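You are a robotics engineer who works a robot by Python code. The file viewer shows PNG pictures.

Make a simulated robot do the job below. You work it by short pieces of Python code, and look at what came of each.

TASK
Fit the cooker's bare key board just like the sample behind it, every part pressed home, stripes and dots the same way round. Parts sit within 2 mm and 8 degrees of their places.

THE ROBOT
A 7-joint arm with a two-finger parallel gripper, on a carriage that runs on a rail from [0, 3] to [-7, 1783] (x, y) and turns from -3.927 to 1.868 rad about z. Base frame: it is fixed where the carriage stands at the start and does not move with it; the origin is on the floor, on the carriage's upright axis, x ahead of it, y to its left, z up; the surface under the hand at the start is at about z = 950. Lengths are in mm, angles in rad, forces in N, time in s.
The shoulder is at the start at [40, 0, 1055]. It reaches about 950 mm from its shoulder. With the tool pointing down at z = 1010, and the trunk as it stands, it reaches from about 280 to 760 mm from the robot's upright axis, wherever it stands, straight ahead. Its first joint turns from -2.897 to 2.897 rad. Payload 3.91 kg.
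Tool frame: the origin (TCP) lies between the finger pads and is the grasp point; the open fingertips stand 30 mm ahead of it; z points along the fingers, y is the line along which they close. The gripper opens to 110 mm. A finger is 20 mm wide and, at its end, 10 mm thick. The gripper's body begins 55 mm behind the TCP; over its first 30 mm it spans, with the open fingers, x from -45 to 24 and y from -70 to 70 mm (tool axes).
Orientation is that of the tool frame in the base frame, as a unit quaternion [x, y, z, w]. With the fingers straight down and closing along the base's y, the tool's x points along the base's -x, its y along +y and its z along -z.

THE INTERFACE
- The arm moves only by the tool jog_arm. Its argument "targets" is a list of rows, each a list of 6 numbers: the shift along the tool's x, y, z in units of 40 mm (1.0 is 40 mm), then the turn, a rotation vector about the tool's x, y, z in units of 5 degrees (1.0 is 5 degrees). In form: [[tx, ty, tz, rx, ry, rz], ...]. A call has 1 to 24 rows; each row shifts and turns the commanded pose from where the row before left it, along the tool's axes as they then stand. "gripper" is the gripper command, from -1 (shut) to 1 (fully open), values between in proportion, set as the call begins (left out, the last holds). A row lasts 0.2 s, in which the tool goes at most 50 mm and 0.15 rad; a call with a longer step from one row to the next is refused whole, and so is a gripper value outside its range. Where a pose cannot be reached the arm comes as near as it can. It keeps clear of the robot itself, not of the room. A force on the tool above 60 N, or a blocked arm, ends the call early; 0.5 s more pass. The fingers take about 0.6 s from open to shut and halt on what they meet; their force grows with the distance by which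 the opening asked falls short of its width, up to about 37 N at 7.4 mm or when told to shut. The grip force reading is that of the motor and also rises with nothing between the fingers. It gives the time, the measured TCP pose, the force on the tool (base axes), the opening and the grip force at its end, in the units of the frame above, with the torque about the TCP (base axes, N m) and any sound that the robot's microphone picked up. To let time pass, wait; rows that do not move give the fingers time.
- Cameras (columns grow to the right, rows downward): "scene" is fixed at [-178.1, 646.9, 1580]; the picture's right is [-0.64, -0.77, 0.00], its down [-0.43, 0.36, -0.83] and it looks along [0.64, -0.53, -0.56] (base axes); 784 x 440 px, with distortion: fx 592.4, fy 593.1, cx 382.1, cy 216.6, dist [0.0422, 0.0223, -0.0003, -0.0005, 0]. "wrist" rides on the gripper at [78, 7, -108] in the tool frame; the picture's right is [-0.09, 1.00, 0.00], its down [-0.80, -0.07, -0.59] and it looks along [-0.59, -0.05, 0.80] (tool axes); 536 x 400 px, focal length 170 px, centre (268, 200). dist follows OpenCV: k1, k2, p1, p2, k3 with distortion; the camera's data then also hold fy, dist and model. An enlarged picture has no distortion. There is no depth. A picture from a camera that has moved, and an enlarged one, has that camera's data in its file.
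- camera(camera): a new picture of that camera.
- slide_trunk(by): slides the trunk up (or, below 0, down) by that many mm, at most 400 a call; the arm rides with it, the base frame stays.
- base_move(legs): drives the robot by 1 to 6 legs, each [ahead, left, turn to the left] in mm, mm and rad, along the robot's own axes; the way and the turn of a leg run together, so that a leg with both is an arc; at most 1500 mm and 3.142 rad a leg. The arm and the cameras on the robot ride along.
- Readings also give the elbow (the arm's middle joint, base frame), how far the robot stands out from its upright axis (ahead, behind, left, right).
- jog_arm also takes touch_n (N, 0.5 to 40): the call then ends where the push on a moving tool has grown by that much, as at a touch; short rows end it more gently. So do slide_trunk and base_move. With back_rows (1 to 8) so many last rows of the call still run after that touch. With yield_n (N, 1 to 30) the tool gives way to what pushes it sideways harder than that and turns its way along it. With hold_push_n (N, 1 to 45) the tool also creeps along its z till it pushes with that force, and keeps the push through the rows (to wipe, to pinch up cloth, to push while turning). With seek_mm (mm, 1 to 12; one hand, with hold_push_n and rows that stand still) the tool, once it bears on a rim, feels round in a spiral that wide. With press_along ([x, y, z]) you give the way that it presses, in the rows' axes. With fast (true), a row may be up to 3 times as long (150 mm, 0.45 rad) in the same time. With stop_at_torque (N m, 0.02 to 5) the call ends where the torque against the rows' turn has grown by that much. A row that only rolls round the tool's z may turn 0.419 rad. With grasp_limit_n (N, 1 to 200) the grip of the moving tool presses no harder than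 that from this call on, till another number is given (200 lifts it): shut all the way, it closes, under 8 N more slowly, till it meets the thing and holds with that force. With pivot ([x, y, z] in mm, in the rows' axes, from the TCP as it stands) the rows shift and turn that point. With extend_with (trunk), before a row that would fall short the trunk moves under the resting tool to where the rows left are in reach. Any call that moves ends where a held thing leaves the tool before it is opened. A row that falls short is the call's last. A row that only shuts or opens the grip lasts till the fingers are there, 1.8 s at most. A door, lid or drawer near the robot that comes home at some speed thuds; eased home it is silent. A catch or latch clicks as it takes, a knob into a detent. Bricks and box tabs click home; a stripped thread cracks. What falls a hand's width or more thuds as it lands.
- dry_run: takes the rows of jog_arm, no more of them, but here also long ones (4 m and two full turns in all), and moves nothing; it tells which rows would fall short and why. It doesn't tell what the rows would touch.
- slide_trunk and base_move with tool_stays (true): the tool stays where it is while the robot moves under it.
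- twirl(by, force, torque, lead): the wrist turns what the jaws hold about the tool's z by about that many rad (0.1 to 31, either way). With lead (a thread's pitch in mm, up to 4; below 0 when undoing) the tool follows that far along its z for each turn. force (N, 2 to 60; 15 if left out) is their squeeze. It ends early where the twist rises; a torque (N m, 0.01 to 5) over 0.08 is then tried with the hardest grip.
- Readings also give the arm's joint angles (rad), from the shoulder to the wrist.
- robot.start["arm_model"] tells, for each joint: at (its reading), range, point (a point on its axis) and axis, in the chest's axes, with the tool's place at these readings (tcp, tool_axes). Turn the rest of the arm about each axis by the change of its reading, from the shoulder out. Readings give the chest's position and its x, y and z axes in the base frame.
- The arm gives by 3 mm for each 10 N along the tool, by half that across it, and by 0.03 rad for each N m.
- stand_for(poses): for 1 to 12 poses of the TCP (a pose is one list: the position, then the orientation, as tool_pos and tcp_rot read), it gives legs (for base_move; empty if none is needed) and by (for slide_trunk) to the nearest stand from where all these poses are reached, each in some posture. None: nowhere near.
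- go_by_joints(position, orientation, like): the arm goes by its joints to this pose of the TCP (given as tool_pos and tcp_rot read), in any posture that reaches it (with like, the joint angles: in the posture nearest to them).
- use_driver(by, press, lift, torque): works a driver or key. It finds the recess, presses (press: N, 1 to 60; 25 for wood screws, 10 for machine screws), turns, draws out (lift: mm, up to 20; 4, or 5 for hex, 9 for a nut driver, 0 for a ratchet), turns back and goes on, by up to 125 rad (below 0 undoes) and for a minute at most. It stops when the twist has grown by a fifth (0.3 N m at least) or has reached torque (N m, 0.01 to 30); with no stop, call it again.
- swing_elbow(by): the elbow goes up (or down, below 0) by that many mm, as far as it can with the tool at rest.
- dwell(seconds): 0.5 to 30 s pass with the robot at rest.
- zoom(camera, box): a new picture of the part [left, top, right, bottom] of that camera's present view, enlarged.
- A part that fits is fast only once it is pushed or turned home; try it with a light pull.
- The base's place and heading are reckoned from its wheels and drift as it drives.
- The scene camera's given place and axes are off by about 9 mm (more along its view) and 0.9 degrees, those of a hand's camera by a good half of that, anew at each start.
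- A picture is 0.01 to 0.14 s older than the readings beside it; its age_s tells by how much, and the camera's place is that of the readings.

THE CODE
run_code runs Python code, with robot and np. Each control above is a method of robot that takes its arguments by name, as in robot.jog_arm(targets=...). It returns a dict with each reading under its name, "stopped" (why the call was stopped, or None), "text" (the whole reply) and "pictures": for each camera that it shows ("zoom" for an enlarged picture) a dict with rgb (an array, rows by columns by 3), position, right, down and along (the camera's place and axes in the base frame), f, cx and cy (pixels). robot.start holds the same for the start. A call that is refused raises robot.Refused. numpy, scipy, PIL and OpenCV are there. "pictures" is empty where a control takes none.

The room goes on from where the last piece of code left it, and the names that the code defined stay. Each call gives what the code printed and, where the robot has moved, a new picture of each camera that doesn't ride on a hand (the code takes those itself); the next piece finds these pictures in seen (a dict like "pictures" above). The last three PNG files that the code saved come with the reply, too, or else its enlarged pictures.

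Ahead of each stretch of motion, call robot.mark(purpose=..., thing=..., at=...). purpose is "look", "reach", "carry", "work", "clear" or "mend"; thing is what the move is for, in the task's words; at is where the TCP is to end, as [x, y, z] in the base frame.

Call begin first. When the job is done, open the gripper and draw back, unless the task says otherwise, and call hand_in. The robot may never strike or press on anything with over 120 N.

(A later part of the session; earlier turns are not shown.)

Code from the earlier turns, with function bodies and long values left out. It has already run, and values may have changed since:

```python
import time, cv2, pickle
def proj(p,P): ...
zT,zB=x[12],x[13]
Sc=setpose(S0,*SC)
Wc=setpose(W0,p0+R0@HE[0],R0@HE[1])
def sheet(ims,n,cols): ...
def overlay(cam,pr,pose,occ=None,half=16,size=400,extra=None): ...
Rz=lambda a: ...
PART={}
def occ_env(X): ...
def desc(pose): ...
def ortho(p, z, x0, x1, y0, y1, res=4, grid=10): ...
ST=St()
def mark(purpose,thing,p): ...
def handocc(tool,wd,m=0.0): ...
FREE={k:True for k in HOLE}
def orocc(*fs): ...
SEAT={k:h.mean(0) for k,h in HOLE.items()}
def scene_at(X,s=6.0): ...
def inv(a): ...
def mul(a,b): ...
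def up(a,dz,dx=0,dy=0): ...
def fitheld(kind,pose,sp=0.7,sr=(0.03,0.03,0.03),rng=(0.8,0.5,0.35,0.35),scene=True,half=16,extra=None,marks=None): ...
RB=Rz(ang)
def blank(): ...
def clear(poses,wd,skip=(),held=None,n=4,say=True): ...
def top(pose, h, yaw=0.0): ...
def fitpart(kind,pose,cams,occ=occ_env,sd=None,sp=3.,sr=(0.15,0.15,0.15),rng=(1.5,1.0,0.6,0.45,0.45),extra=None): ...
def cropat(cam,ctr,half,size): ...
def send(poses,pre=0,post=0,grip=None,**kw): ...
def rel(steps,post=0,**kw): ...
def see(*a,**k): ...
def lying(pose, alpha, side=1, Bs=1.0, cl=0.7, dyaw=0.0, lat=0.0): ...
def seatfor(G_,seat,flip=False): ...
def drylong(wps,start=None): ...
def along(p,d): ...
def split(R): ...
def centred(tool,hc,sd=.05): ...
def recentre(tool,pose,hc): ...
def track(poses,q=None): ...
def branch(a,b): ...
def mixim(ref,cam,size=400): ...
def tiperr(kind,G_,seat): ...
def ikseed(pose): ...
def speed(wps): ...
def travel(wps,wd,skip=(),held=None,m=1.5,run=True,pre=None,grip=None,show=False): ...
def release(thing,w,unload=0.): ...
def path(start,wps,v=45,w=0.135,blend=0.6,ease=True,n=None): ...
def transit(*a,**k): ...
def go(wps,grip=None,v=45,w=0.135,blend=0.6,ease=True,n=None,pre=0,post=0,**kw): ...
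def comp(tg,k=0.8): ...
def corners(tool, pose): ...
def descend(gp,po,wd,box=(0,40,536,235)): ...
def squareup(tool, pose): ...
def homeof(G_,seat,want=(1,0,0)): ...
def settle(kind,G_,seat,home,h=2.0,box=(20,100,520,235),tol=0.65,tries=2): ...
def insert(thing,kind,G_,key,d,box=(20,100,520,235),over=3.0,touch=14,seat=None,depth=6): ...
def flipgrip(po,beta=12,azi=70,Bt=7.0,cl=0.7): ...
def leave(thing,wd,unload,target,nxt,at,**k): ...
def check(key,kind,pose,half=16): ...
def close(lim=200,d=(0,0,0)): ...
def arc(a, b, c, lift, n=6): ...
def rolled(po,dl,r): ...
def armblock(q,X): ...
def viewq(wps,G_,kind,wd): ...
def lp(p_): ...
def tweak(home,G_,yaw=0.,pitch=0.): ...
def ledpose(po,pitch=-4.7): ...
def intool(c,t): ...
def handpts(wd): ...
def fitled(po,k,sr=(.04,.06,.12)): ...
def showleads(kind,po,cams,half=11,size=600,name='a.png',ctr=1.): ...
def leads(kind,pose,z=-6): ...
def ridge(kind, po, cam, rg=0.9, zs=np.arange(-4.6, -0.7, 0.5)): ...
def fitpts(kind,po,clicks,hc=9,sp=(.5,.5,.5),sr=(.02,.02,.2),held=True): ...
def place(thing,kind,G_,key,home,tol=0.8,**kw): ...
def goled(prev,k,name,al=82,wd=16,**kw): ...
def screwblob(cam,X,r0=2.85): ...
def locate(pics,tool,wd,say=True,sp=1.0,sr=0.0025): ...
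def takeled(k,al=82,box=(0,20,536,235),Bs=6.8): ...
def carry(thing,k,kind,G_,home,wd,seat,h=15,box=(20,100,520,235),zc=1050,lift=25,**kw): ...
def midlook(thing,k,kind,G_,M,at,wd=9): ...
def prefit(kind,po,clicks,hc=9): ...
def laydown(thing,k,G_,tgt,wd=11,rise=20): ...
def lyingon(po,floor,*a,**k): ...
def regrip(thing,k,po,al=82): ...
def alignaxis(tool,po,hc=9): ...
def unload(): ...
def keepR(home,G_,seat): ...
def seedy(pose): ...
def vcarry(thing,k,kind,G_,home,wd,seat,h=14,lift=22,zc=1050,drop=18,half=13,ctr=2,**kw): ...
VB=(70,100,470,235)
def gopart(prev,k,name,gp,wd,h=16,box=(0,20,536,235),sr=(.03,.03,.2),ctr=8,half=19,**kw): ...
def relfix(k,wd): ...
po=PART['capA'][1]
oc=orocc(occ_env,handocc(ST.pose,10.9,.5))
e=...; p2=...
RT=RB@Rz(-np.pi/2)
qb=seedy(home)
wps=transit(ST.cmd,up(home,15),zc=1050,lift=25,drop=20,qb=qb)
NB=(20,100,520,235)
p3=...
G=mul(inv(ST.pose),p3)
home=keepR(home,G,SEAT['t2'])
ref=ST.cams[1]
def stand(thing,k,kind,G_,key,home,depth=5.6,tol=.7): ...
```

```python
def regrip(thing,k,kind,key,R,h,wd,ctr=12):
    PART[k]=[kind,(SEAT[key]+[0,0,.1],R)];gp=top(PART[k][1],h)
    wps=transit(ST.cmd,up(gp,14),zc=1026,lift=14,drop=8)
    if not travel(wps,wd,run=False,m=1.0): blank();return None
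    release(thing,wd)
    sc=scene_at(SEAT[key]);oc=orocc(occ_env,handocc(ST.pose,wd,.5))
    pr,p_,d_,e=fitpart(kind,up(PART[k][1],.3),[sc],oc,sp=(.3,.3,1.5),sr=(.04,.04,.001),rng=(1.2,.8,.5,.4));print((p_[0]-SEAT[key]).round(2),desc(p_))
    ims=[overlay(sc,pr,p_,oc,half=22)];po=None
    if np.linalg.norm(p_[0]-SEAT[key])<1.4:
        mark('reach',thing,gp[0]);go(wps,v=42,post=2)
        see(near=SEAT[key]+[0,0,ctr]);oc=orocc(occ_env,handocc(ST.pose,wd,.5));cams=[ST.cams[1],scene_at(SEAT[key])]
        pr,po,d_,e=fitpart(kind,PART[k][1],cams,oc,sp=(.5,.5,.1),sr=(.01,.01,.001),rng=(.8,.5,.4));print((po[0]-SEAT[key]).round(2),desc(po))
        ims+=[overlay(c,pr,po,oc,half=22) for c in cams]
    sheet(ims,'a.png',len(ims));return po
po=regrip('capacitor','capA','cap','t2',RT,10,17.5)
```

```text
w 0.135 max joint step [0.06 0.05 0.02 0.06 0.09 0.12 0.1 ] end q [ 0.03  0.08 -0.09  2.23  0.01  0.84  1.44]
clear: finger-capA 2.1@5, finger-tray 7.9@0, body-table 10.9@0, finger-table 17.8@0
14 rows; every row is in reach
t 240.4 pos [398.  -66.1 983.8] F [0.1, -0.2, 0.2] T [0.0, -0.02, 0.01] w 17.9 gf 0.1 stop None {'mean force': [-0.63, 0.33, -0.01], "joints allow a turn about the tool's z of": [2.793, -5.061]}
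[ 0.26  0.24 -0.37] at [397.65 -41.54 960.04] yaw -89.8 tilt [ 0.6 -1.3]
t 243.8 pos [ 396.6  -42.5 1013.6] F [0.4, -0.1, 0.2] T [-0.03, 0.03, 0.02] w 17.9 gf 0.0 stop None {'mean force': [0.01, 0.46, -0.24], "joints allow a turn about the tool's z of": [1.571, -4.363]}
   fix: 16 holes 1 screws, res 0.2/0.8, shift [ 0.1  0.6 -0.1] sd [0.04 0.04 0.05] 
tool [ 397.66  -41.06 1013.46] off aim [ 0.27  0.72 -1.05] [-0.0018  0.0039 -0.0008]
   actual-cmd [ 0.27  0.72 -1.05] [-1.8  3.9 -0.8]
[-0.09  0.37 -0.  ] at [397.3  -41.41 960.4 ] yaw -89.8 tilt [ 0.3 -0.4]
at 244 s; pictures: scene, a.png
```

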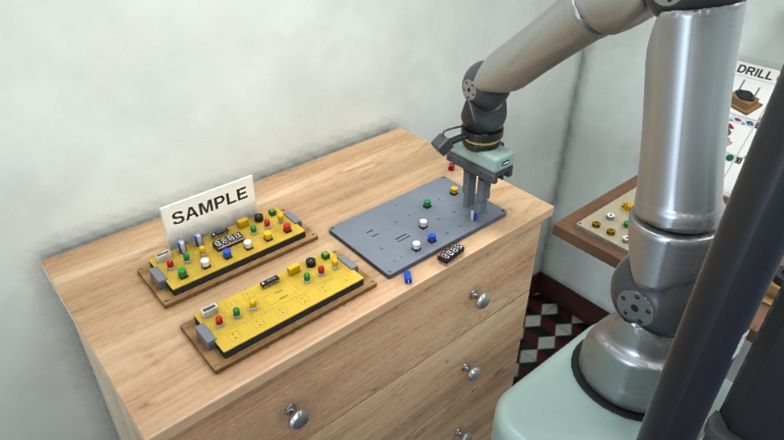

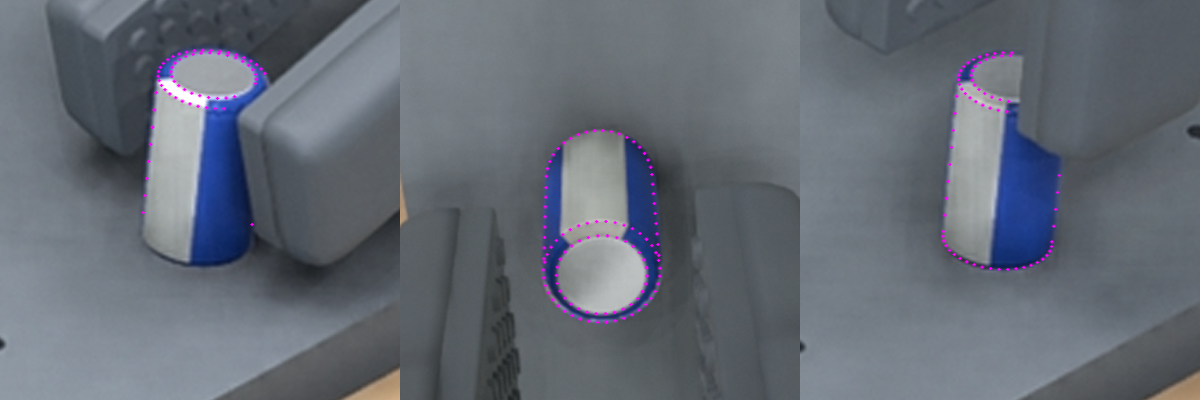

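```python
def vtake(k,po,h,wd,hc,lim=32,ctr=10,half=20):
    kind=PART[k][0];PART[k][1]=po;gp=top(po,h);go([comp(gp)],v=9,grip=wd,post=2);ST.aim=gp
    see(near=po[0]+[0,0,ctr],say=False);g_=mul(inv(ST.pose),po);print('part in tool',g_[0].round(2))
    if abs(g_[0][1])>0.8:
        rel([(g_[0][1]-.05)*.8*ST.pose[1][:,1]],post=1)
    close(lim);see(near=po[0]+[0,0,ctr],say=False)
    p2=fitheld(kind,recentre(ST.pose,po,hc),sp=(.4,.4,.08),sr=(.01,.01,.001),extra=centred(ST.pose,hc,.1),half=half);print((p2[0]-po[0]).round(2))
    G_=mul(inv(ST.pose),p2);print(G_[0].round(2),G_[1].round(3));return p2,G_
p2,G=vtake('capA',po,10,16.5,15);ref=ST.cams[1]
q=cropat(ST.cams[1],p2[0]+[0,0,12],14,700);im=q['rgb'].copy()
for a in(-35,-30,0,30,35):
    for z in(1,10,20.5):
        u=proj(q,p2[0]+p2[1]@(Rz(np.radians(a))@np.array([-6.1,0,z])));cv2.circle(im,(int(u[0]),int(u[1])),2,(255,0,0),-1)
sheet([im]+[cv2.resize(ST.ims[1],(700,700))],'a.png',2)
```

```text
t 244.8 pos [ 398.3  -40.3 1000. ] F [0.2, -0.5, -1.2] T [0.0, -0.01, -0.05] w 16.7 gf 0.1 stop None {'mean force': [0.15, 0.24, 0.3], "joints allow a turn about the tool's z of": [1.571, -4.538]}
   fix: 16 holes 0 screws, res 0.2/1.2, shift [-0.4  0.8  0. ] sd [0.03 0.03 0.05] 
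   actual-cmd [ 1.32  0.64 -1.84] [-2.   6.  -1.5]
part in tool [-0.   -0.93 39.  ]
t 245.3 pos [397.2 -41.8 998.6] F [0.1, 0.1, -0.3] T [0.0, 0.05, 0.0] w 16.7 gf 0.1 stop None {"joints allow a turn about the tool's z of": [1.571, -4.538]}
t 246.0 pos [397.3 -41.7 998.4] F [-0.1, -0.1, 0.3] T [-0.01, -0.03, -0.02] w 10.8 gf 32.1 stop None {'mean force': [0.56, 0.17, 0.28], "joints allow a turn about the tool's z of": [1.571, -4.538]}
   fix: 16 holes 0 screws, res 0.2/0.5, shift [-0.1  1.1  0. ] sd [0.03 0.03 0.05] 
   actual-cmd [ 0.52  0.56 -1.98] [ 3.1  1.8 -1. ]
cap at [396.79 -41.42 960.63] yaw -89.8 tilt [ 0.2 -0.8] moved [ 0.01 -0.01  0.22] [ 0.4 -0.2 -0. ] 0.003 [65, 39]
[-0.51 -0.01  0.22]
[-0.14 -0.03 38.64] [[-1.     0.001 -0.01 ]
 [ 0.001  1.     0.002]
 [ 0.01   0.002 -1.   ]]
at 246 s; pictures: scene, a.png
```

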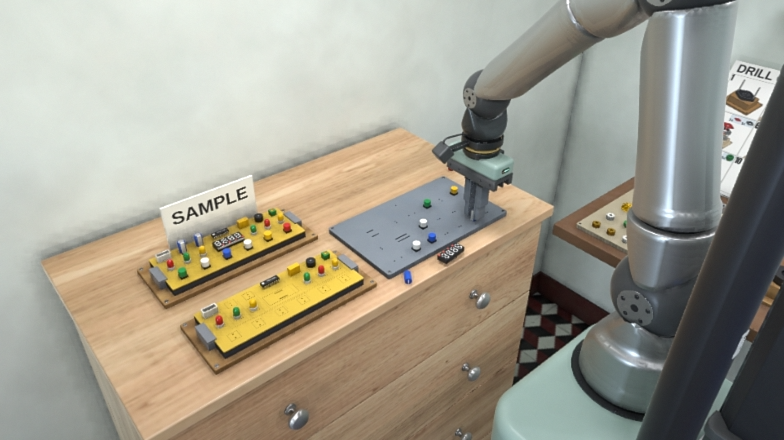

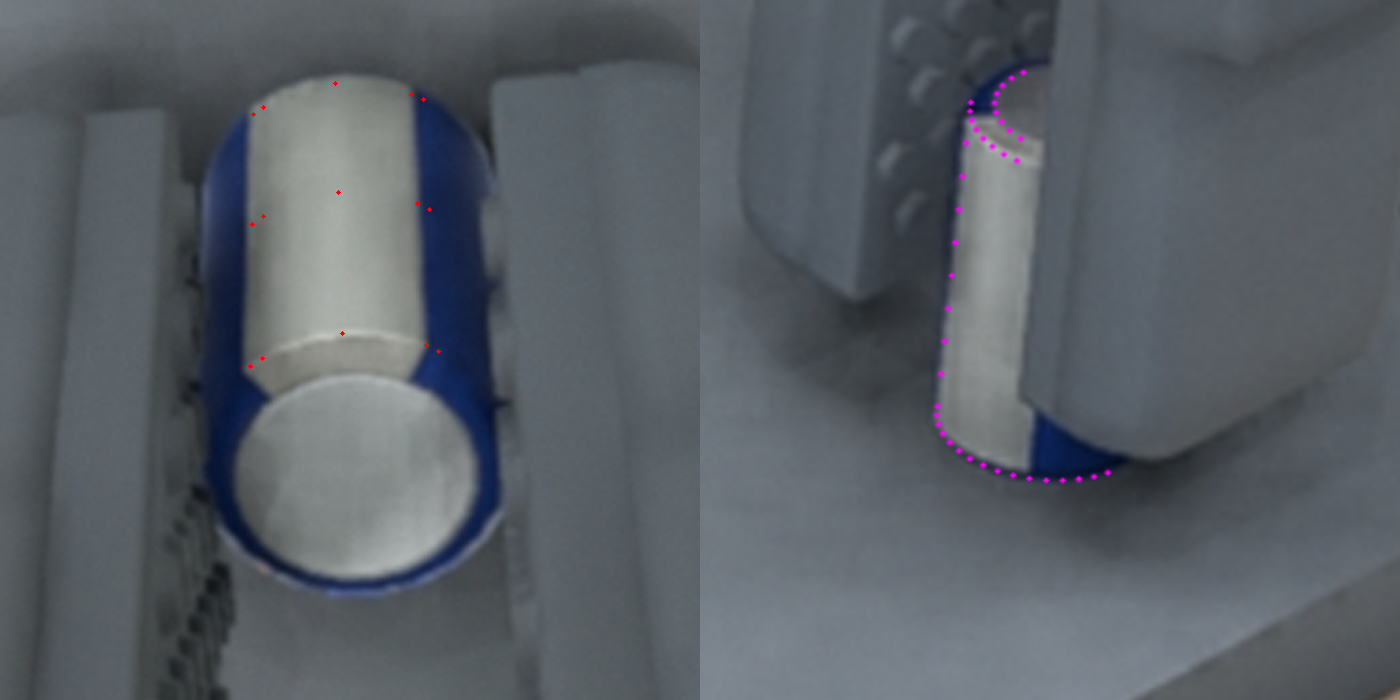

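```python
p2=(p2[0]-[0,0,.1],p2[1]@Rz(np.radians(3.7)));G=mul(inv(ST.pose),p2)
home=seatfor(G,SEAT['cap1']);print(home[1].round(3));clear([up(home,h) for h in(15,6,0,-1)],15.5,skip=('capA',))
p_=vcarry('capacitor','capA','cap',G,home,10.8,SEAT['cap1'],half=17,ctr=6,zc=1060,drop=22)
FREE['t2']=True
```

```text
[[-0.998  0.061  0.01 ]
 [ 0.061  0.998  0.002]
 [-0.01   0.002 -1.   ]]
clear: finger-conn 2.2@2, finger-board 7.6@3, finger-yelA 14.0@3, finger-grnA 15.1@3
w 0.135 max joint step [0.06 0.09 0.06 0.12 0.04 0.04 0.06] end q [-0.53  0.62  0.38  1.41 -0.25  1.15  1.01]
clear: held-table 7.2@0, held-board 7.7@47, finger-conn 11.7@47, held-conn 15.1@47
16 rows; every row is in reach
t 249.7 pos [ 459.4  410.8 1027.5] F [-0.2, 0.5, -0.7] T [-0.01, 0.02, -0.01] w 10.8 gf 32.6 stop None {'mean force': [0.14, -0.18, -0.33], "joints allow a turn about the tool's z of": [2.793, -4.538]}
q [-0.522, 0.623, 0.393, 1.412, -0.255, 1.148, 1.009]
   fix: 15 holes 2 screws, res 0.3/1.4, shift [-0.7 -1.2 -0.2] sd [0.06 0.03 0.05] 
tool [ 459.67  410.9  1026.89] off aim [ 0.1  -1.56 -0.23] [-0.0004 -0.0018  0.0028]
   actual-cmd [ 0.1  -1.56 -0.23] [-0.4 -1.8  2.8]
tips [ 0.19 -1.57  7.82] True
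at 250 s; pictures: scene, a.png
```

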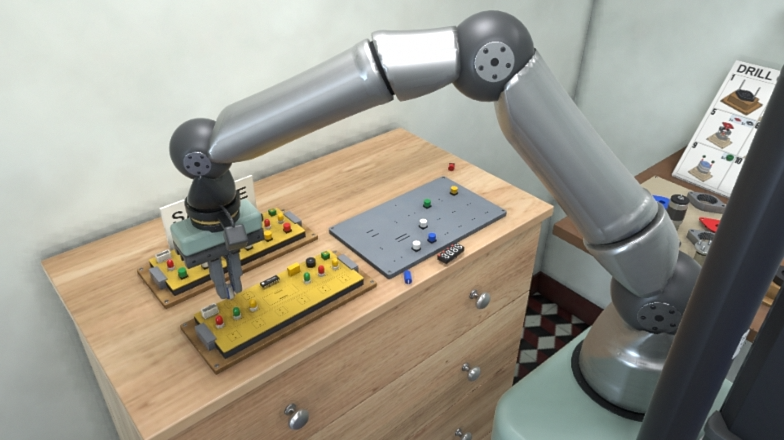

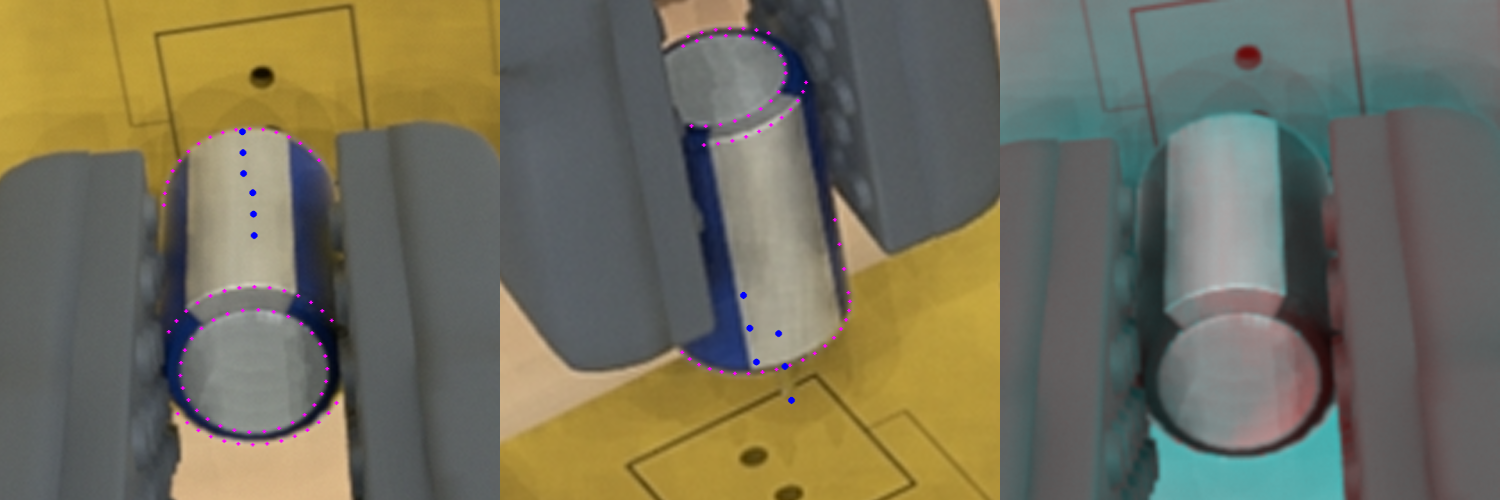

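```python
off=np.array([164.72,.69,0])
ims=[cropat(Sc,SEAT['cap1']+off+[0,-14,10],36,700)['rgb'],cropat(Wc,SEAT['cap1']+off+[0,-14,10],36,700)['rgb'],cropat(Sc,SEAT['disp']+off+[0,0,6],40,700)['rgb'],cropat(scene_at(PART['disp'][1][0]),PART['disp'][1][0]+[0,0,6],40,700)['rgb']]
sheet(ims,'a.png',2)
```

```text
at 250 s; pictures: a.png
```

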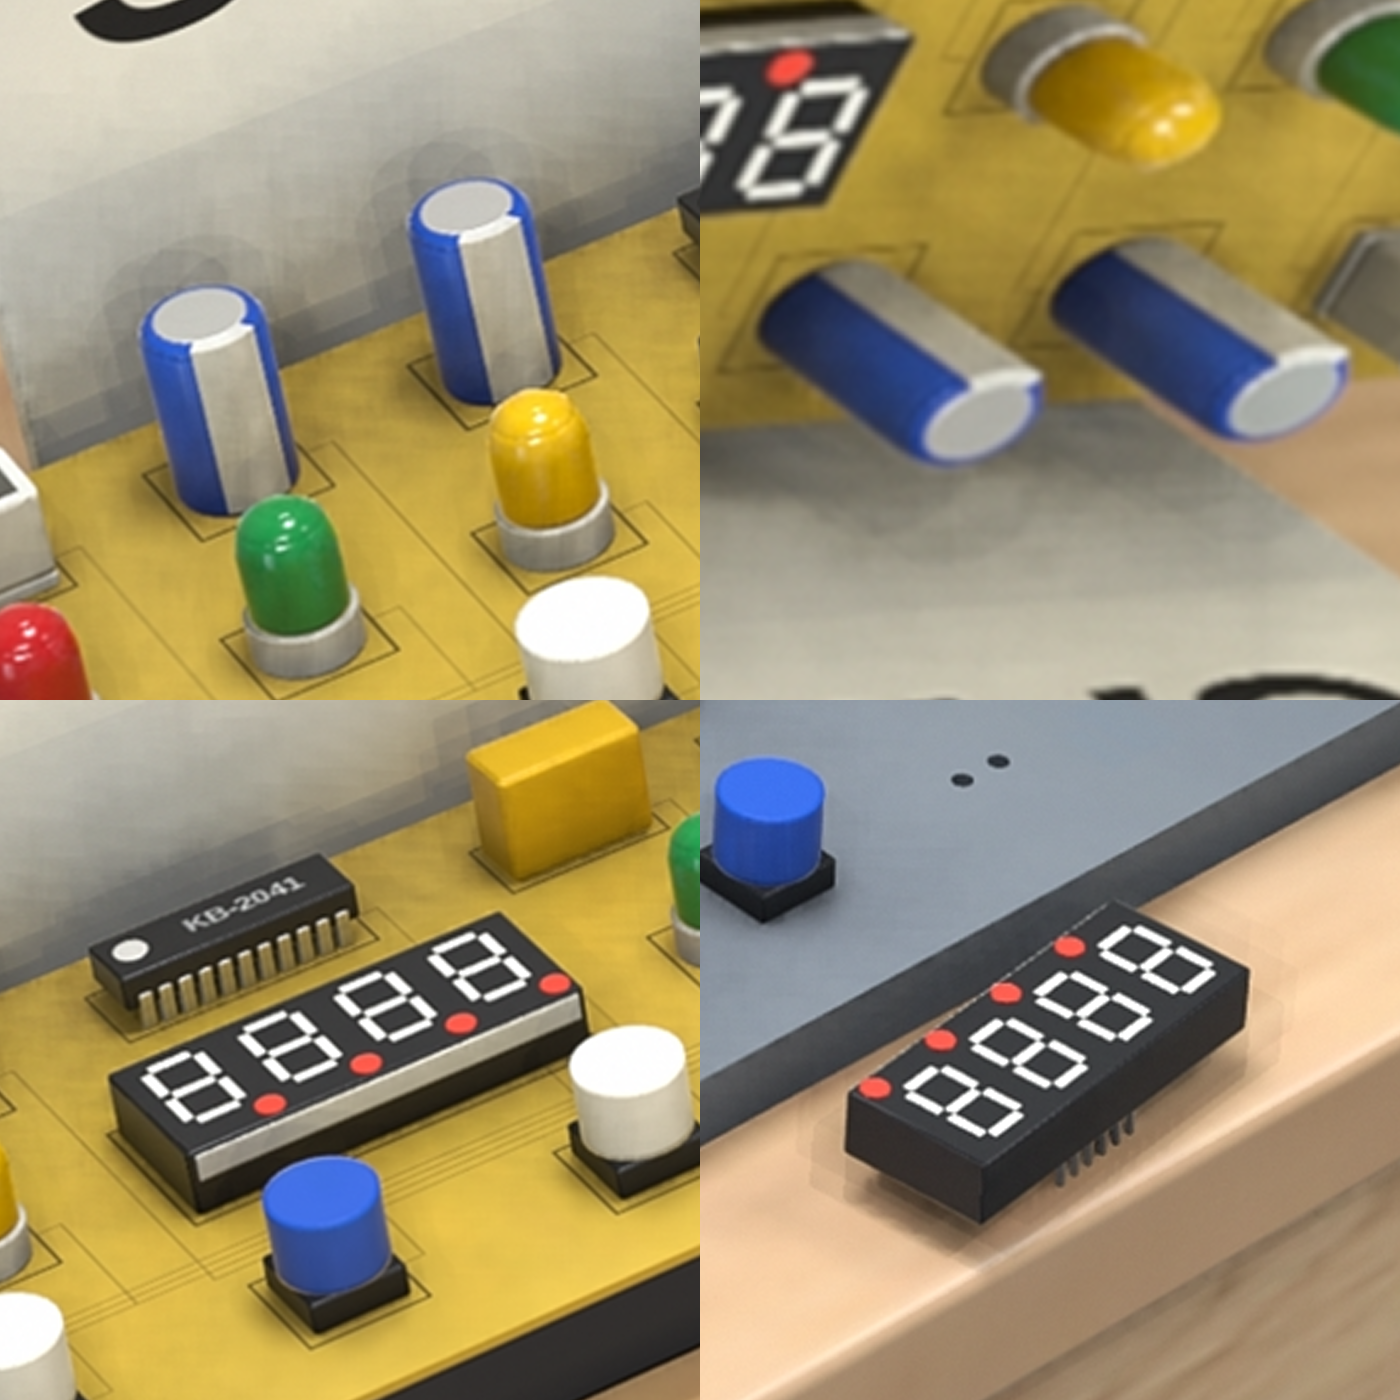

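```python
ref=ST.cams[1]
r,p_=place('capacitor','cap',G,'cap1',home,over=3.8,box=VB)
```

```text
t 250.6 pos [ 459.9  414.1 1020.5] F [0.0, -1.0, -0.6] T [-0.01, -0.02, -0.03] w 10.8 gf 33.0 stop None {'mean force': [-0.06, 0.46, 0.05], "joints allow a turn about the tool's z of": [2.793, -4.538]}
   fix: 11 holes 2 screws, res 0.1/1.1, shift [-1.6 -0.9 -0.2] sd [0.05 0.03 0.06] 
   actual-cmd [-0.38 -1.2  -0.72] [-0.3 -2.5  3.8]
  tips off [-0.38  0.04  1.52]
t 252.4 pos [ 459.8  411.5 1011.6] F [-0.6, -4.6, 9.3] T [-0.16, 0.07, -0.02] w 10.8 gf 32.8 stop None {'mean force': [-0.53, -3.94, 9.04], "joints allow a turn about the tool's z of": [2.793, -4.538], 'heard': 'snap'}
   fix: 12 holes 1 screws, res 0.2/1.1, shift [-1.2 -1.4  0.7] sd [0.04 0.03 0.05] 
   actual-cmd [-0.16 -1.08  2.9 ] [-3.3 -3.6  3.1]
  seat off [ 0.22  0.01 -0.18] at [460.31 412.5  974.16] yaw 0.4 tilt [-0.2  0.2] snap
at 252 s; pictures: scene, a.png
```

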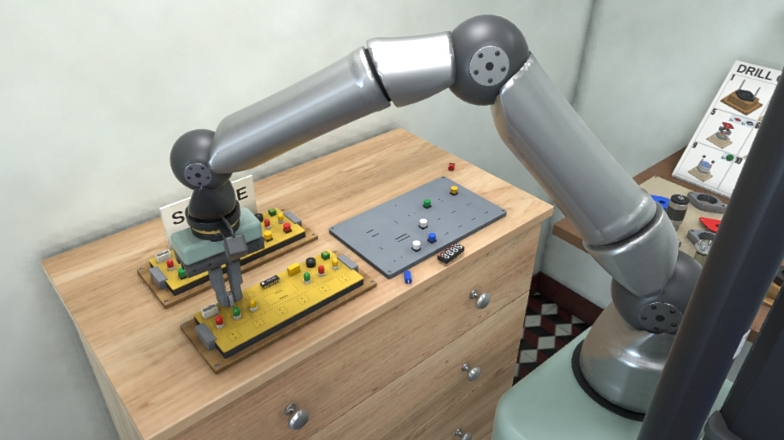

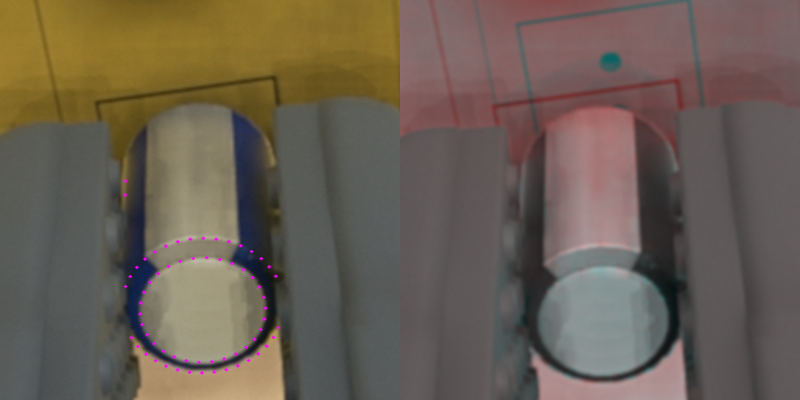

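```python
PART['capA']=['cap',(SEAT['cap1'].copy(),RB)];ST.done.append('cap1')
po=PART['capB'][1]
for al,Bs,wd,lat in((76,-1,14.4,0),(76,-1.5,14.4,0),(78,-1,14.4,0),(78,-1.5,14.4,0),(78,-1.5,14.4,.4),(78,-1.5,14.4,-.4)):
    gp=lying(po,al,Bs=Bs,cl=0.5,lat=lat);print(al,Bs,lat,end=' ');clear([up(gp,h) for h in(0,3,6,9,12)],wd,skip=('capB','table'),n=1)
    G_=mul(inv(gp),po);h0=tweak(mul((SEAT['t2'],RT),inv(G_)),G_,0,al-72);print('   at t2',end=' ');clear([up(h0,2)],wd,skip=('capB',),n=3)
sc=scene_at(po[0]+[12,0,0])
o1=ortho(sc,zT,335,395,135,190,res=10,grid=5);o2=ortho(Wc,zT,335,395,135,190,res=10,grid=5)
print(type(o1));sheet([np.array(o1),np.array(o2)],'a.png',2)
```

```text
76 -1 0 clear: finger-tray 0.4@0
   at t2 clear: finger-tray 1.0@0, body-table 5.2@0, finger-table 10.9@0
76 -1.5 0 clear: finger-tray 0.7@0
   at t2 clear: finger-tray 0.5@0, body-table 4.7@0, finger-table 10.4@0
78 -1 0 clear: finger-tray 0.6@0
   at t2 clear: finger-tray 0.9@0, body-table 5.1@0, finger-table 10.8@0
78 -1.5 0 clear: finger-tray 0.9@0
   at t2 clear: finger-tray 0.4@0, body-table 4.6@0, finger-table 10.3@0
78 -1.5 0.4 clear: finger-tray 0.7@0
   at t2 clear: finger-tray 0.4@0, body-table 4.6@0, finger-table 10.3@0
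78 -1.5 -0.4 clear: finger-tray 1.1@0
   at t2 clear: finger-tray 0.4@0, body-table 4.6@0, finger-table 10.3@0
<class 'numpy.ndarray'>
at 252 s; pictures: a.png
```

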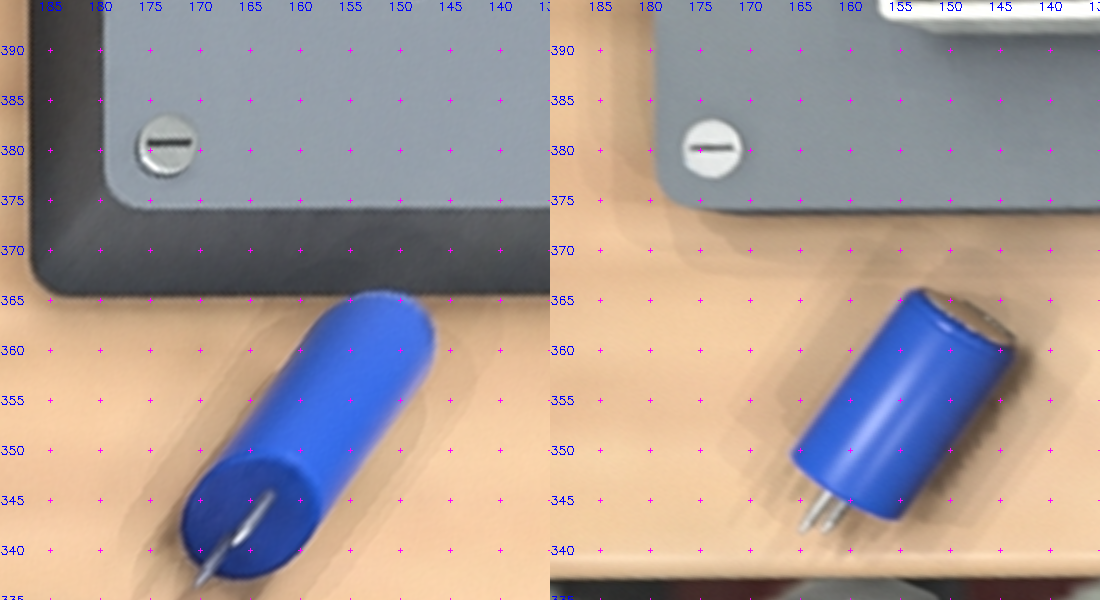

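```python
def leave(thing,wd,unl,target,nxt,at,skip=(),**k):
    F=np.array(ST.r.get('mean force',ST.r['ft_force']));dxy=np.where(abs(F[:2])>1.5,np.clip(F[:2]*0.15,-1,1),0)
    c0=ST.cmd;c1=up(c0,unl,*dxy);ST.cmd=c1;wps=transit(ST.cmd,target,**k);good=travel(wps,wd,skip=skip,run=False,m=1.0);ST.cmd=c0
    if good:
        mark('clear',thing,up(c1,20)[0]);send([c1],post=2,grip=wd);mark('reach',nxt,at);w=speed(wps);go(wps,v=42,w=w,post=2,**({'fast':True} if w>0.136 else {}));print('q',ST.r['joint angles'])
    return good
gp=lying(PART['capB'][1],77,Bs=-1.0,cl=0.7,lat=-.3)
ims=gopart('capacitor','capB','capacitor',gp,14.4,lift=26,zc=1060)
if ims:
    ims.append(check('cap1','cap',PART['capA'][1],half=22));sheet(ims,'a.png',3)
else: blank()
```

```text
w 0.16 max joint step [0.09 0.03 0.04 0.05 0.03 0.04 0.21] end q [ 0.59  0.28  1.04  2.2  -0.05  0.91 -2.04]
clear: finger-capA 0.6@0, finger-conn 2.1@0, finger-capB 6.8@62, finger-tray 7.3@62
21 rows; every row is in reach
at 252 s; pictures: scene, z.png
```

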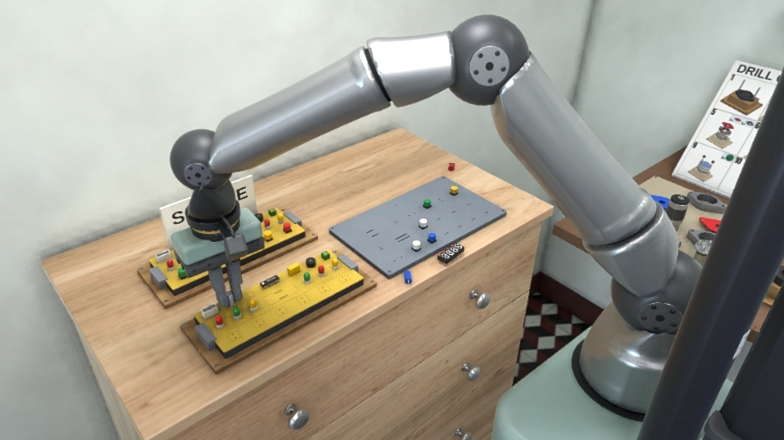

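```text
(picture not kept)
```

```python
ims=gopart('capacitor','capB','capacitor',gp,15.4,lift=26,zc=1060)
if ims:
    ims.append(check('cap1','cap',PART['capA'][1],half=22));sheet(ims,'a.png',3)
else: blank()
```

```text
w 0.16 max joint step [0.09 0.03 0.04 0.05 0.03 0.04 0.21] end q [ 0.59  0.28  1.04  2.2  -0.05  0.91 -2.04]
clear: finger-capA 1.1@0, finger-conn 1.6@0, finger-capB 7.1@62, finger-tray 7.2@62
21 rows; every row is in reach
t 253.1 pos [ 461.1  414.3 1012.4] F [-1.1, 0.3, -0.4] T [0.0, 0.01, -0.03] w 15.9 gf 0.1 stop None {'mean force': [-0.26, -0.61, -0.51], "joints allow a turn about the tool's z of": [2.793, -4.538]}
t 257.8 pos [358.6 151.3 999.1] F [0.1, -0.2, 0.7] T [-0.01, -0.01, 0.0] w 15.9 gf 0.0 stop None {'mean force': [-0.22, 0.12, -0.07], "joints allow a turn about the tool's z of": [5.236, -2.094]}
q [0.618, 0.288, 1.07, 2.201, -0.063, 0.908, -2.025]
   fix: 9 holes 4 screws, res 0.4/2.2, shift [ 1.5 -0.3 -1. ] sd [0.05 0.03 0.08] 
tool [358.93 152.2  997.71] off aim [ 0.06 -0.61 -1.07] [ 0.0032 -0.0008 -0.0031]
   actual-cmd [ 0.06 -0.61 -1.07] [ 3.2 -0.8 -3.1]
at [346.4  162.16 956.61] top-azimuth -35.8 pitch -0.4 roll(y up) -1.7 [-0.09  0.03  0.06]
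cap1 seated [-0.02  0.05  0.07] at [460.07 412.54 974.41] yaw 0.5 tilt [ 0.6 -0. ]
at 258 s; pictures: scene, a.png
```

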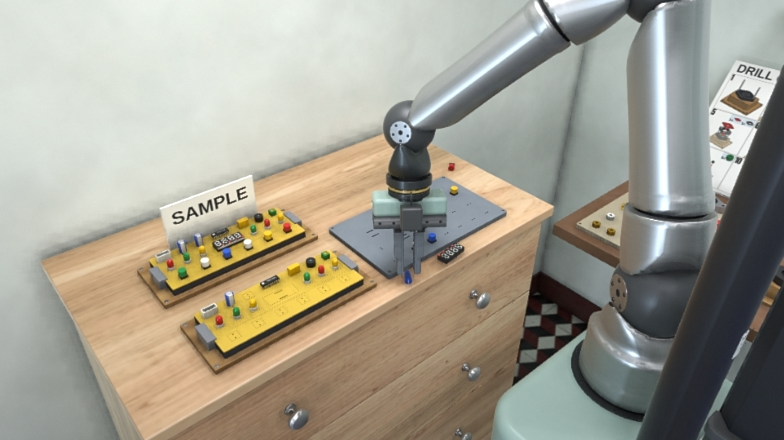

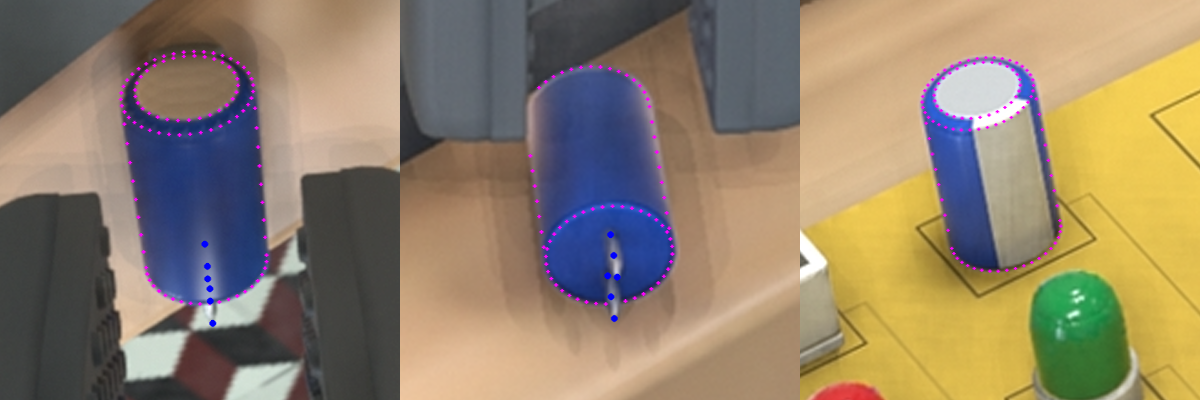

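```python
PB=(0,20,536,235);po=(ST.fit[0],PART['capB'][1][1]);PART['capB'][1]=po
gp=lying(po,77,Bs=-1.0,cl=0.7,lat=-.3)
go([comp(up(gp,6.5))],v=5,grip=14.2,post=2)
see(box=PB,near=po[0]+po[1]@[0,0,8],say=False);print(corners(ST.pose,po));dv=gp[0]-ST.pose[0];print(dv.round(2));clear([(gp[0],ST.pose[1])],ST.r['gripper_width'],skip=('table',),n=2)
if np.hypot(*dv[:2])<1.5:
    rel([(.8*dv[0],.8*dv[1],-2),(0,0,(dv[2]+2)/2),(0,0,(dv[2]+2)/2)],post=2,touch_n=3)
    see(box=PB,near=po[0]+po[1]@[0,0,8],say=False);print(corners(ST.pose,po));clear([ST.pose],ST.r['gripper_width'],skip=('table',),n=2)
showleads('cap',po,[ST.cams[1],scene_at(po[0])],half=22,ctr=8,size=500)
```

```text
t 258.9 pos [358.2 153.3 988.5] F [-0.6, 0.3, -0.5] T [-0.01, -0.01, -0.02] w 14.0 gf 0.1 stop None {'mean force': [0.27, 0.2, 0.01], "joints allow a turn about the tool's z of": [5.236, -2.094]}
   fix: 8 holes 4 screws, res 0.4/2.1, shift [ 1.1 -0.1 -0.2] sd [0.04 0.03 0.08] 
   actual-cmd [ 0.66 -0.09 -1.52] [ 3.9 -1.9  0.6]
s [18.74 -0.74] height [ 6.54 11.04] lateral 0.46
[-0.61 -0.4  -5.84]
clear: finger-capB 0.8@0, finger-tray 0.9@0
t 260.1 pos [359.4 152.9 984.3] F [-0.7, -0.3, 0.4] T [0.0, 0.03, -0.01] w 14.0 gf 0.0 stop None {'mean force': [-0.31, 0.11, -0.43], "joints allow a turn about the tool's z of": [5.236, -2.094]}
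   fix: 7 holes 4 screws, res 0.5/2.0, shift [ 1.5 -0.1 -0.1] sd [0.03 0.03 0.08] 
   actual-cmd [ 0.49 -0.64 -0.99] [ 3.9 -1.7  0.7]
s [18.71 -0.78] height [1.23 5.74] lateral -0.65
clear: finger-capB 0.4@0, finger-tray 1.0@0
at 260 s; pictures: scene, a.png
```

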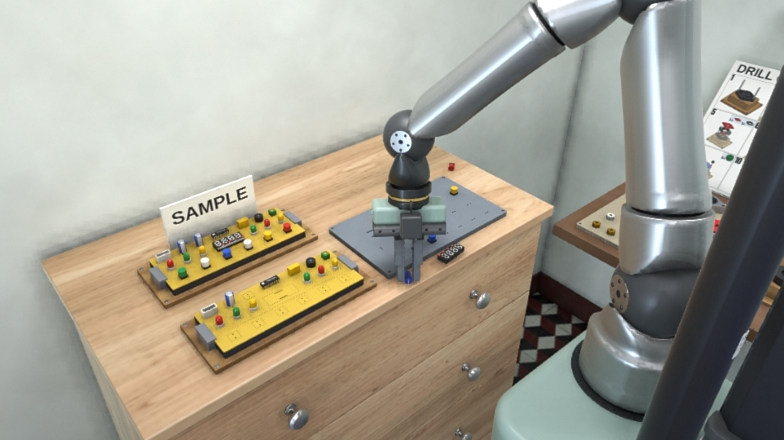

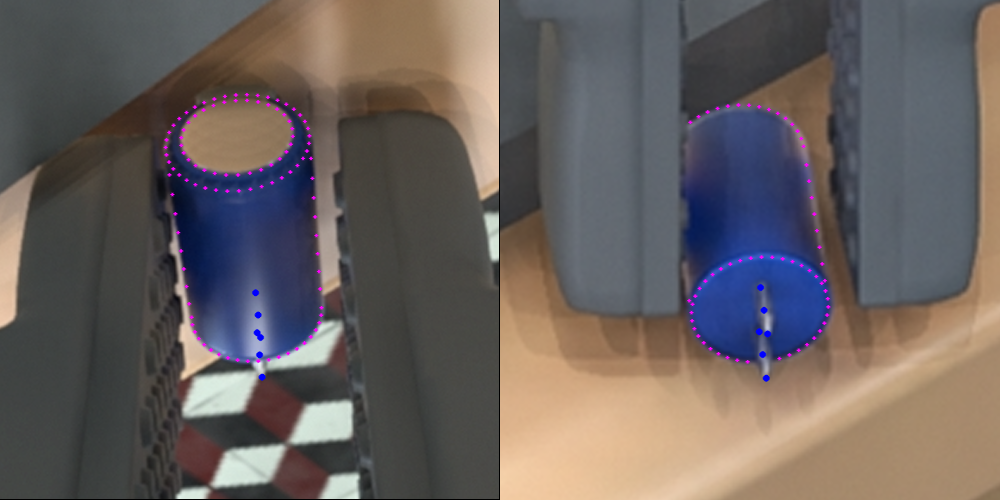

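```python
close(32);see(box=PB,near=po[0]+po[1]@[0,0,8],say=False)
p2=fitheld('cap',recentre(ST.pose,po,12),sp=(.7,.7,.5),sr=(.02,.02,.001),extra=centred(ST.pose,12,.1),half=19);print(corners(ST.pose,p2));ref=ST.cams[1]
showleads('cap',p2,ST.fc,half=17,ctr=6,size=600)
```

```text
t 260.8 pos [359.  152.6 983.5] F [0.1, 0.2, 0.9] T [0.01, 0.0, 0.05] w 10.9 gf 31.9 stop None {'mean force': [0.1, -0.18, 0.05], "joints allow a turn about the tool's z of": [5.236, -2.094]}
   fix: 7 holes 3 screws, res 0.4/1.9, shift [ 1.   0.2 -0.4] sd [0.03 0.03 0.08] 
   actual-cmd [ 0.55 -0.54 -0.79] [-0.4  1.9  0.7]
cap at [345.95 161.61 957.05] top-azimuth -35.6 pitch -1.0 roll(y up) 0.0 moved [-0.04  0.03  0.44] [0.6 0.8 0.2] 0.004 [75, 70]
s [18.82 -0.74] height [1.43 5.95] lateral 0.02
at 261 s; pictures: scene, a.png
```

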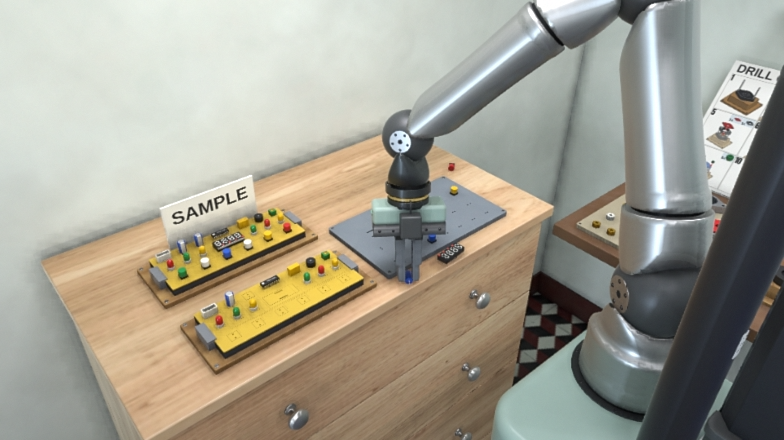

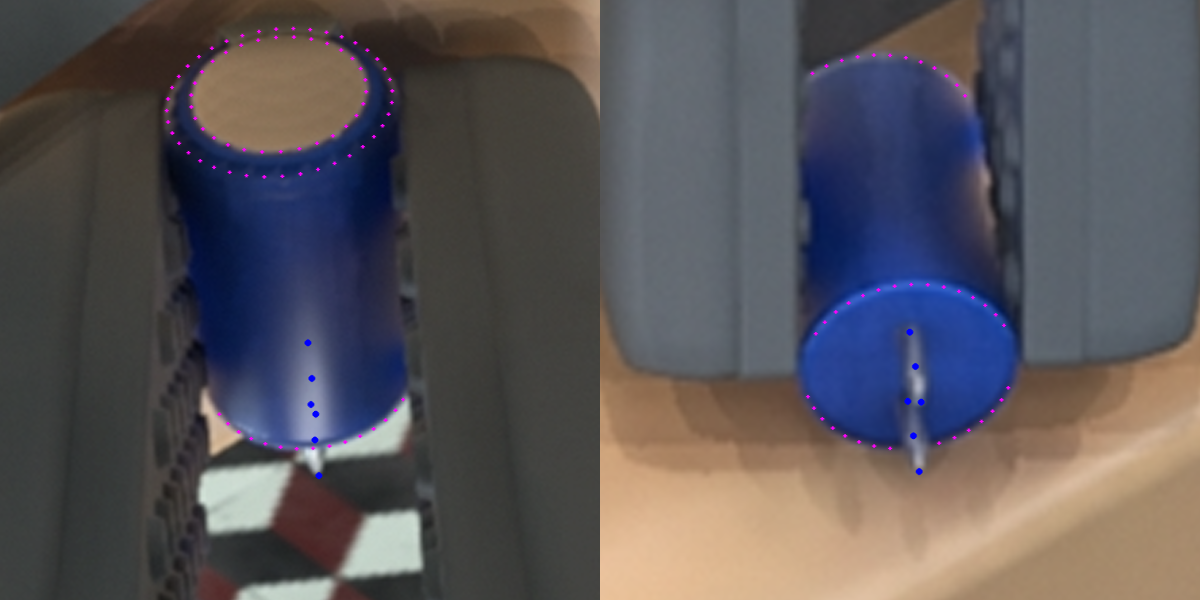

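```python
G=mul(inv(ST.pose),p2)
home=tweak(mul((SEAT['t2']+[0,0,.05],RT),inv(G)),G,0,5);qb=seedy(home);print(home[0].round(1),home[1][:,2].round(3),qb.round(2))
clear([up(home,1.7)],10.9,skip=('capB',))
wps=[(*up(ST.cmd,8),9.)]+transit(ST.cmd,up(home,15),zc=1050,lift=25,drop=20,qb=qb)
mark('carry','capacitor',home[0])
if travel(wps,10.9,skip=('capB',),held=('cap',G),m=1.5):
    see(box=NB,near=mul(ST.pose,G)[0]+[0,0,8]);p_=mul(ST.pose,G);print('tips',tiperr('cap',G,SEAT['t2']).round(2),ST.good)
    p3=fitheld('cap',p_,sp=(.5,.5,.5),sr=(.015,.015,.001),extra=centred(ST.pose,12,.1),half=19);print(corners(ST.pose,p3))
    sheet(showleads('cap',p3,ST.fc,half=17,ctr=7,size=600,name=None)+[mixim(ref,ST.cams[1],600)],'a.png',3)
else: blank()
```

```text
[397.4 -66.8 978. ] [-0.002  0.956 -0.293] [0.85 0.63 0.26 2.07 0.8  1.46 0.46]
clear: finger-tray 0.9@0, body-table 3.5@0, finger-table 10.8@0, body-tray 18.6@0
w 0.25 max joint step [0.03 0.04 0.05 0.03 0.07 0.07 0.16] end q [0.84 0.59 0.25 2.07 0.81 1.49 0.47]
clear: held-table 2.6@0, finger-tray 2.9@0, finger-table 3.8@0, held-tray 8.4@0
21 rows; every row is in reach
t 265.5 pos [396.7 -67.6 989.6] F [0.8, 0.6, -0.5] T [0.01, -0.01, 0.01] w 10.9 gf 32.0 stop None {'mean force': [0.1, 0.08, -0.27], "joints allow a turn about the tool's z of": [2.793, -5.061]}
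q [0.826, 0.599, 0.23, 2.065, 0.81, 1.496, 0.469]
   fix: 23 holes 0 screws, res 0.3/2.5, shift [ 0.1 -0.8 -0.2] sd [0.02 0.03 0.05] 
tool [397.33 -67.2  990.64] off aim [-0.1  -0.39 -2.37] [-0.0009  0.0037  0.0026]
   actual-cmd [-0.1  -0.39 -2.37] [-0.9  3.7  2.6]
tips [-0.25 -0.67  6.67] True
cap at [397.21 -41.6  973.03] yaw -89.6 tilt [0.2 4.1] moved [ 0.05  0.32 -0.02] [ 1. -0. -0.] 0.001 [81, 96]
s [18.73 -0.75] height [40.78 21.67] lateral 0.07
at 266 s; pictures: scene, a.png
```

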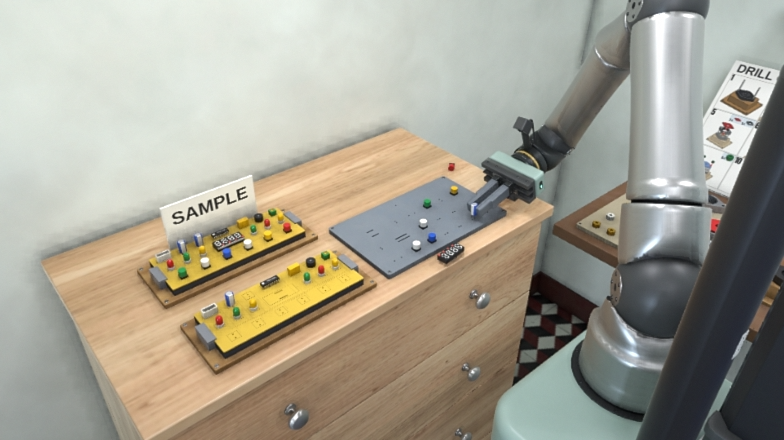

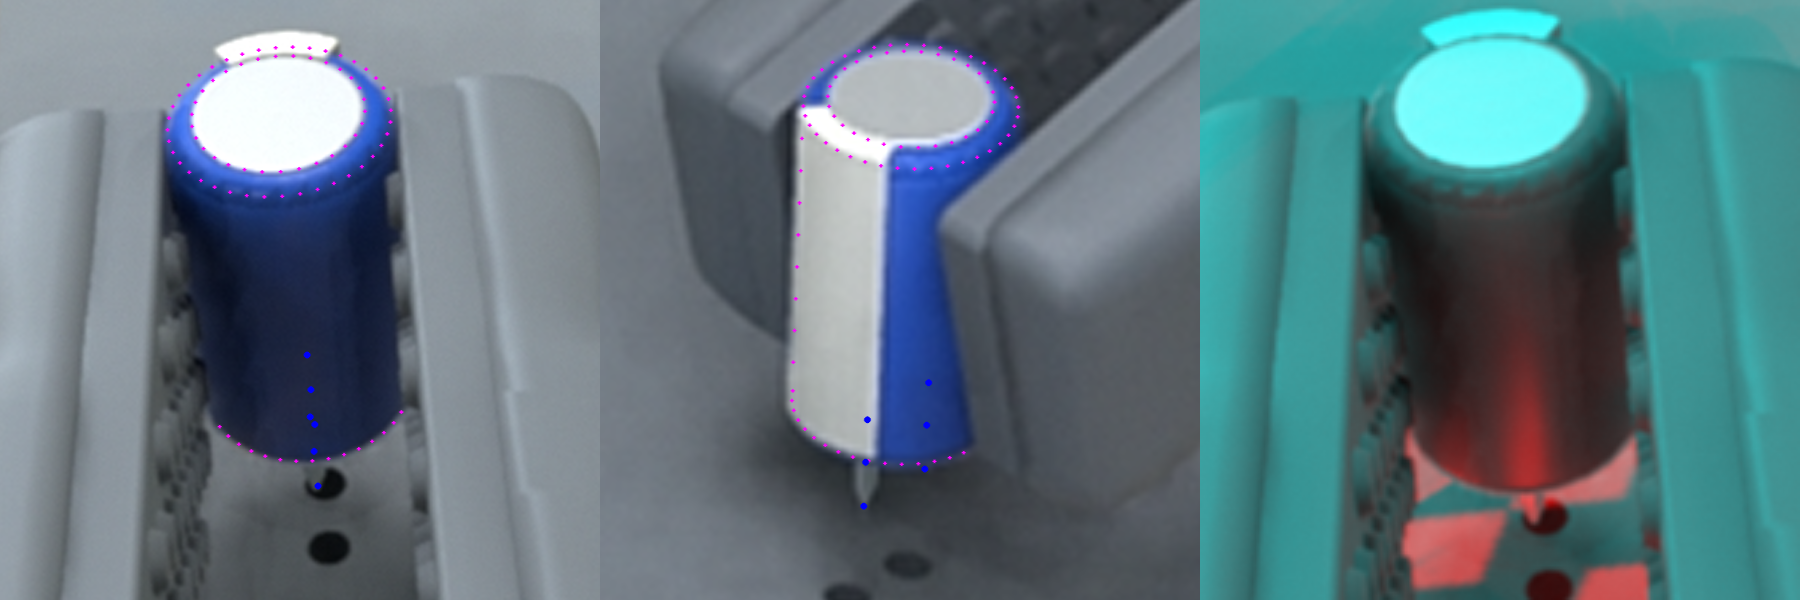

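```python
G=mul(inv(ST.pose),p3);home=keepR(home,G,SEAT['t2']);ref=ST.cams[1]
p_=stand('capacitor','capB','cap',G,'t2',home,depth=4.9)
```

```text
t 266.4 pos [396.8 -66.  986.5] F [-0.3, 1.0, 0.7] T [0.01, 0.02, -0.01] w 10.9 gf 32.4 stop None {'mean force': [-0.22, -0.09, -0.21], "joints allow a turn about the tool's z of": [2.793, -5.061]}
   fix: 17 holes 0 screws, res 0.3/2.4, shift [-0.8 -0.2  0. ] sd [0.03 0.04 0.08] 
   actual-cmd [-0.94  0.33 -1.53] [-2.3  4.3  4.5]
  tips off [-1.01  0.38  2.37]
t 267.1 pos [399.3 -67.1 986. ] F [0.4, 0.0, 0.0] T [0.01, -0.03, -0.03] w 10.9 gf 32.0 stop None {'mean force': [-0.08, -0.05, 0.12], "joints allow a turn about the tool's z of": [2.793, -5.061]}
   fix: 18 holes 0 screws, res 0.3/1.7, shift [-0.2 -0.3  0.4] sd [0.03 0.04 0.08] 
   actual-cmd [-0.02  0.42 -0.47] [-2.7  4.7  4.6]
  tips off [0.92 0.08 2.45]
t 268.0 pos [394.9 -65.6 984.9] F [-0.3, -0.2, 0.3] T [0.01, 0.0, 0.01] w 10.9 gf 31.6 stop None {'mean force': [0.44, -0.05, -0.21], "joints allow a turn about the tool's z of": [2.793, -5.061]}
   fix: 17 holes 0 screws, res 0.3/1.3, shift [-0.2  0.1 -0.1] sd [0.03 0.04 0.08] 
   actual-cmd [-0.58  0.38 -1.47] [-2.7  4.6  4.4]
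  tips off [-0.56 -0.05  0.46]
t 269.7 pos [399.7 -67.5 978.5] F [0.3, -0.7, -0.3] T [0.01, 0.0, -0.01] w 10.9 gf 31.7 stop None {'mean force': [-0.02, -0.02, -0.1], "joints allow a turn about the tool's z of": [2.793, -5.061]}
   fix: 22 holes 0 screws, res 0.3/1.1, shift [-0.8  0.   0.4] sd [0.02 0.03 0.05] 
   actual-cmd [ 0.18  0.86 -1.07] [-2.7  4.6  4.5]
  seat off [0.73 0.92 1.48] at [398.12 -40.86 961.89] yaw -89.6 tilt [0.1 4.2] None
clear: finger-tray 0.6@0, body-table 3.5@0, finger-table 10.5@0, body-tray 18.4@0
at 270 s; pictures: scene, a.png
```

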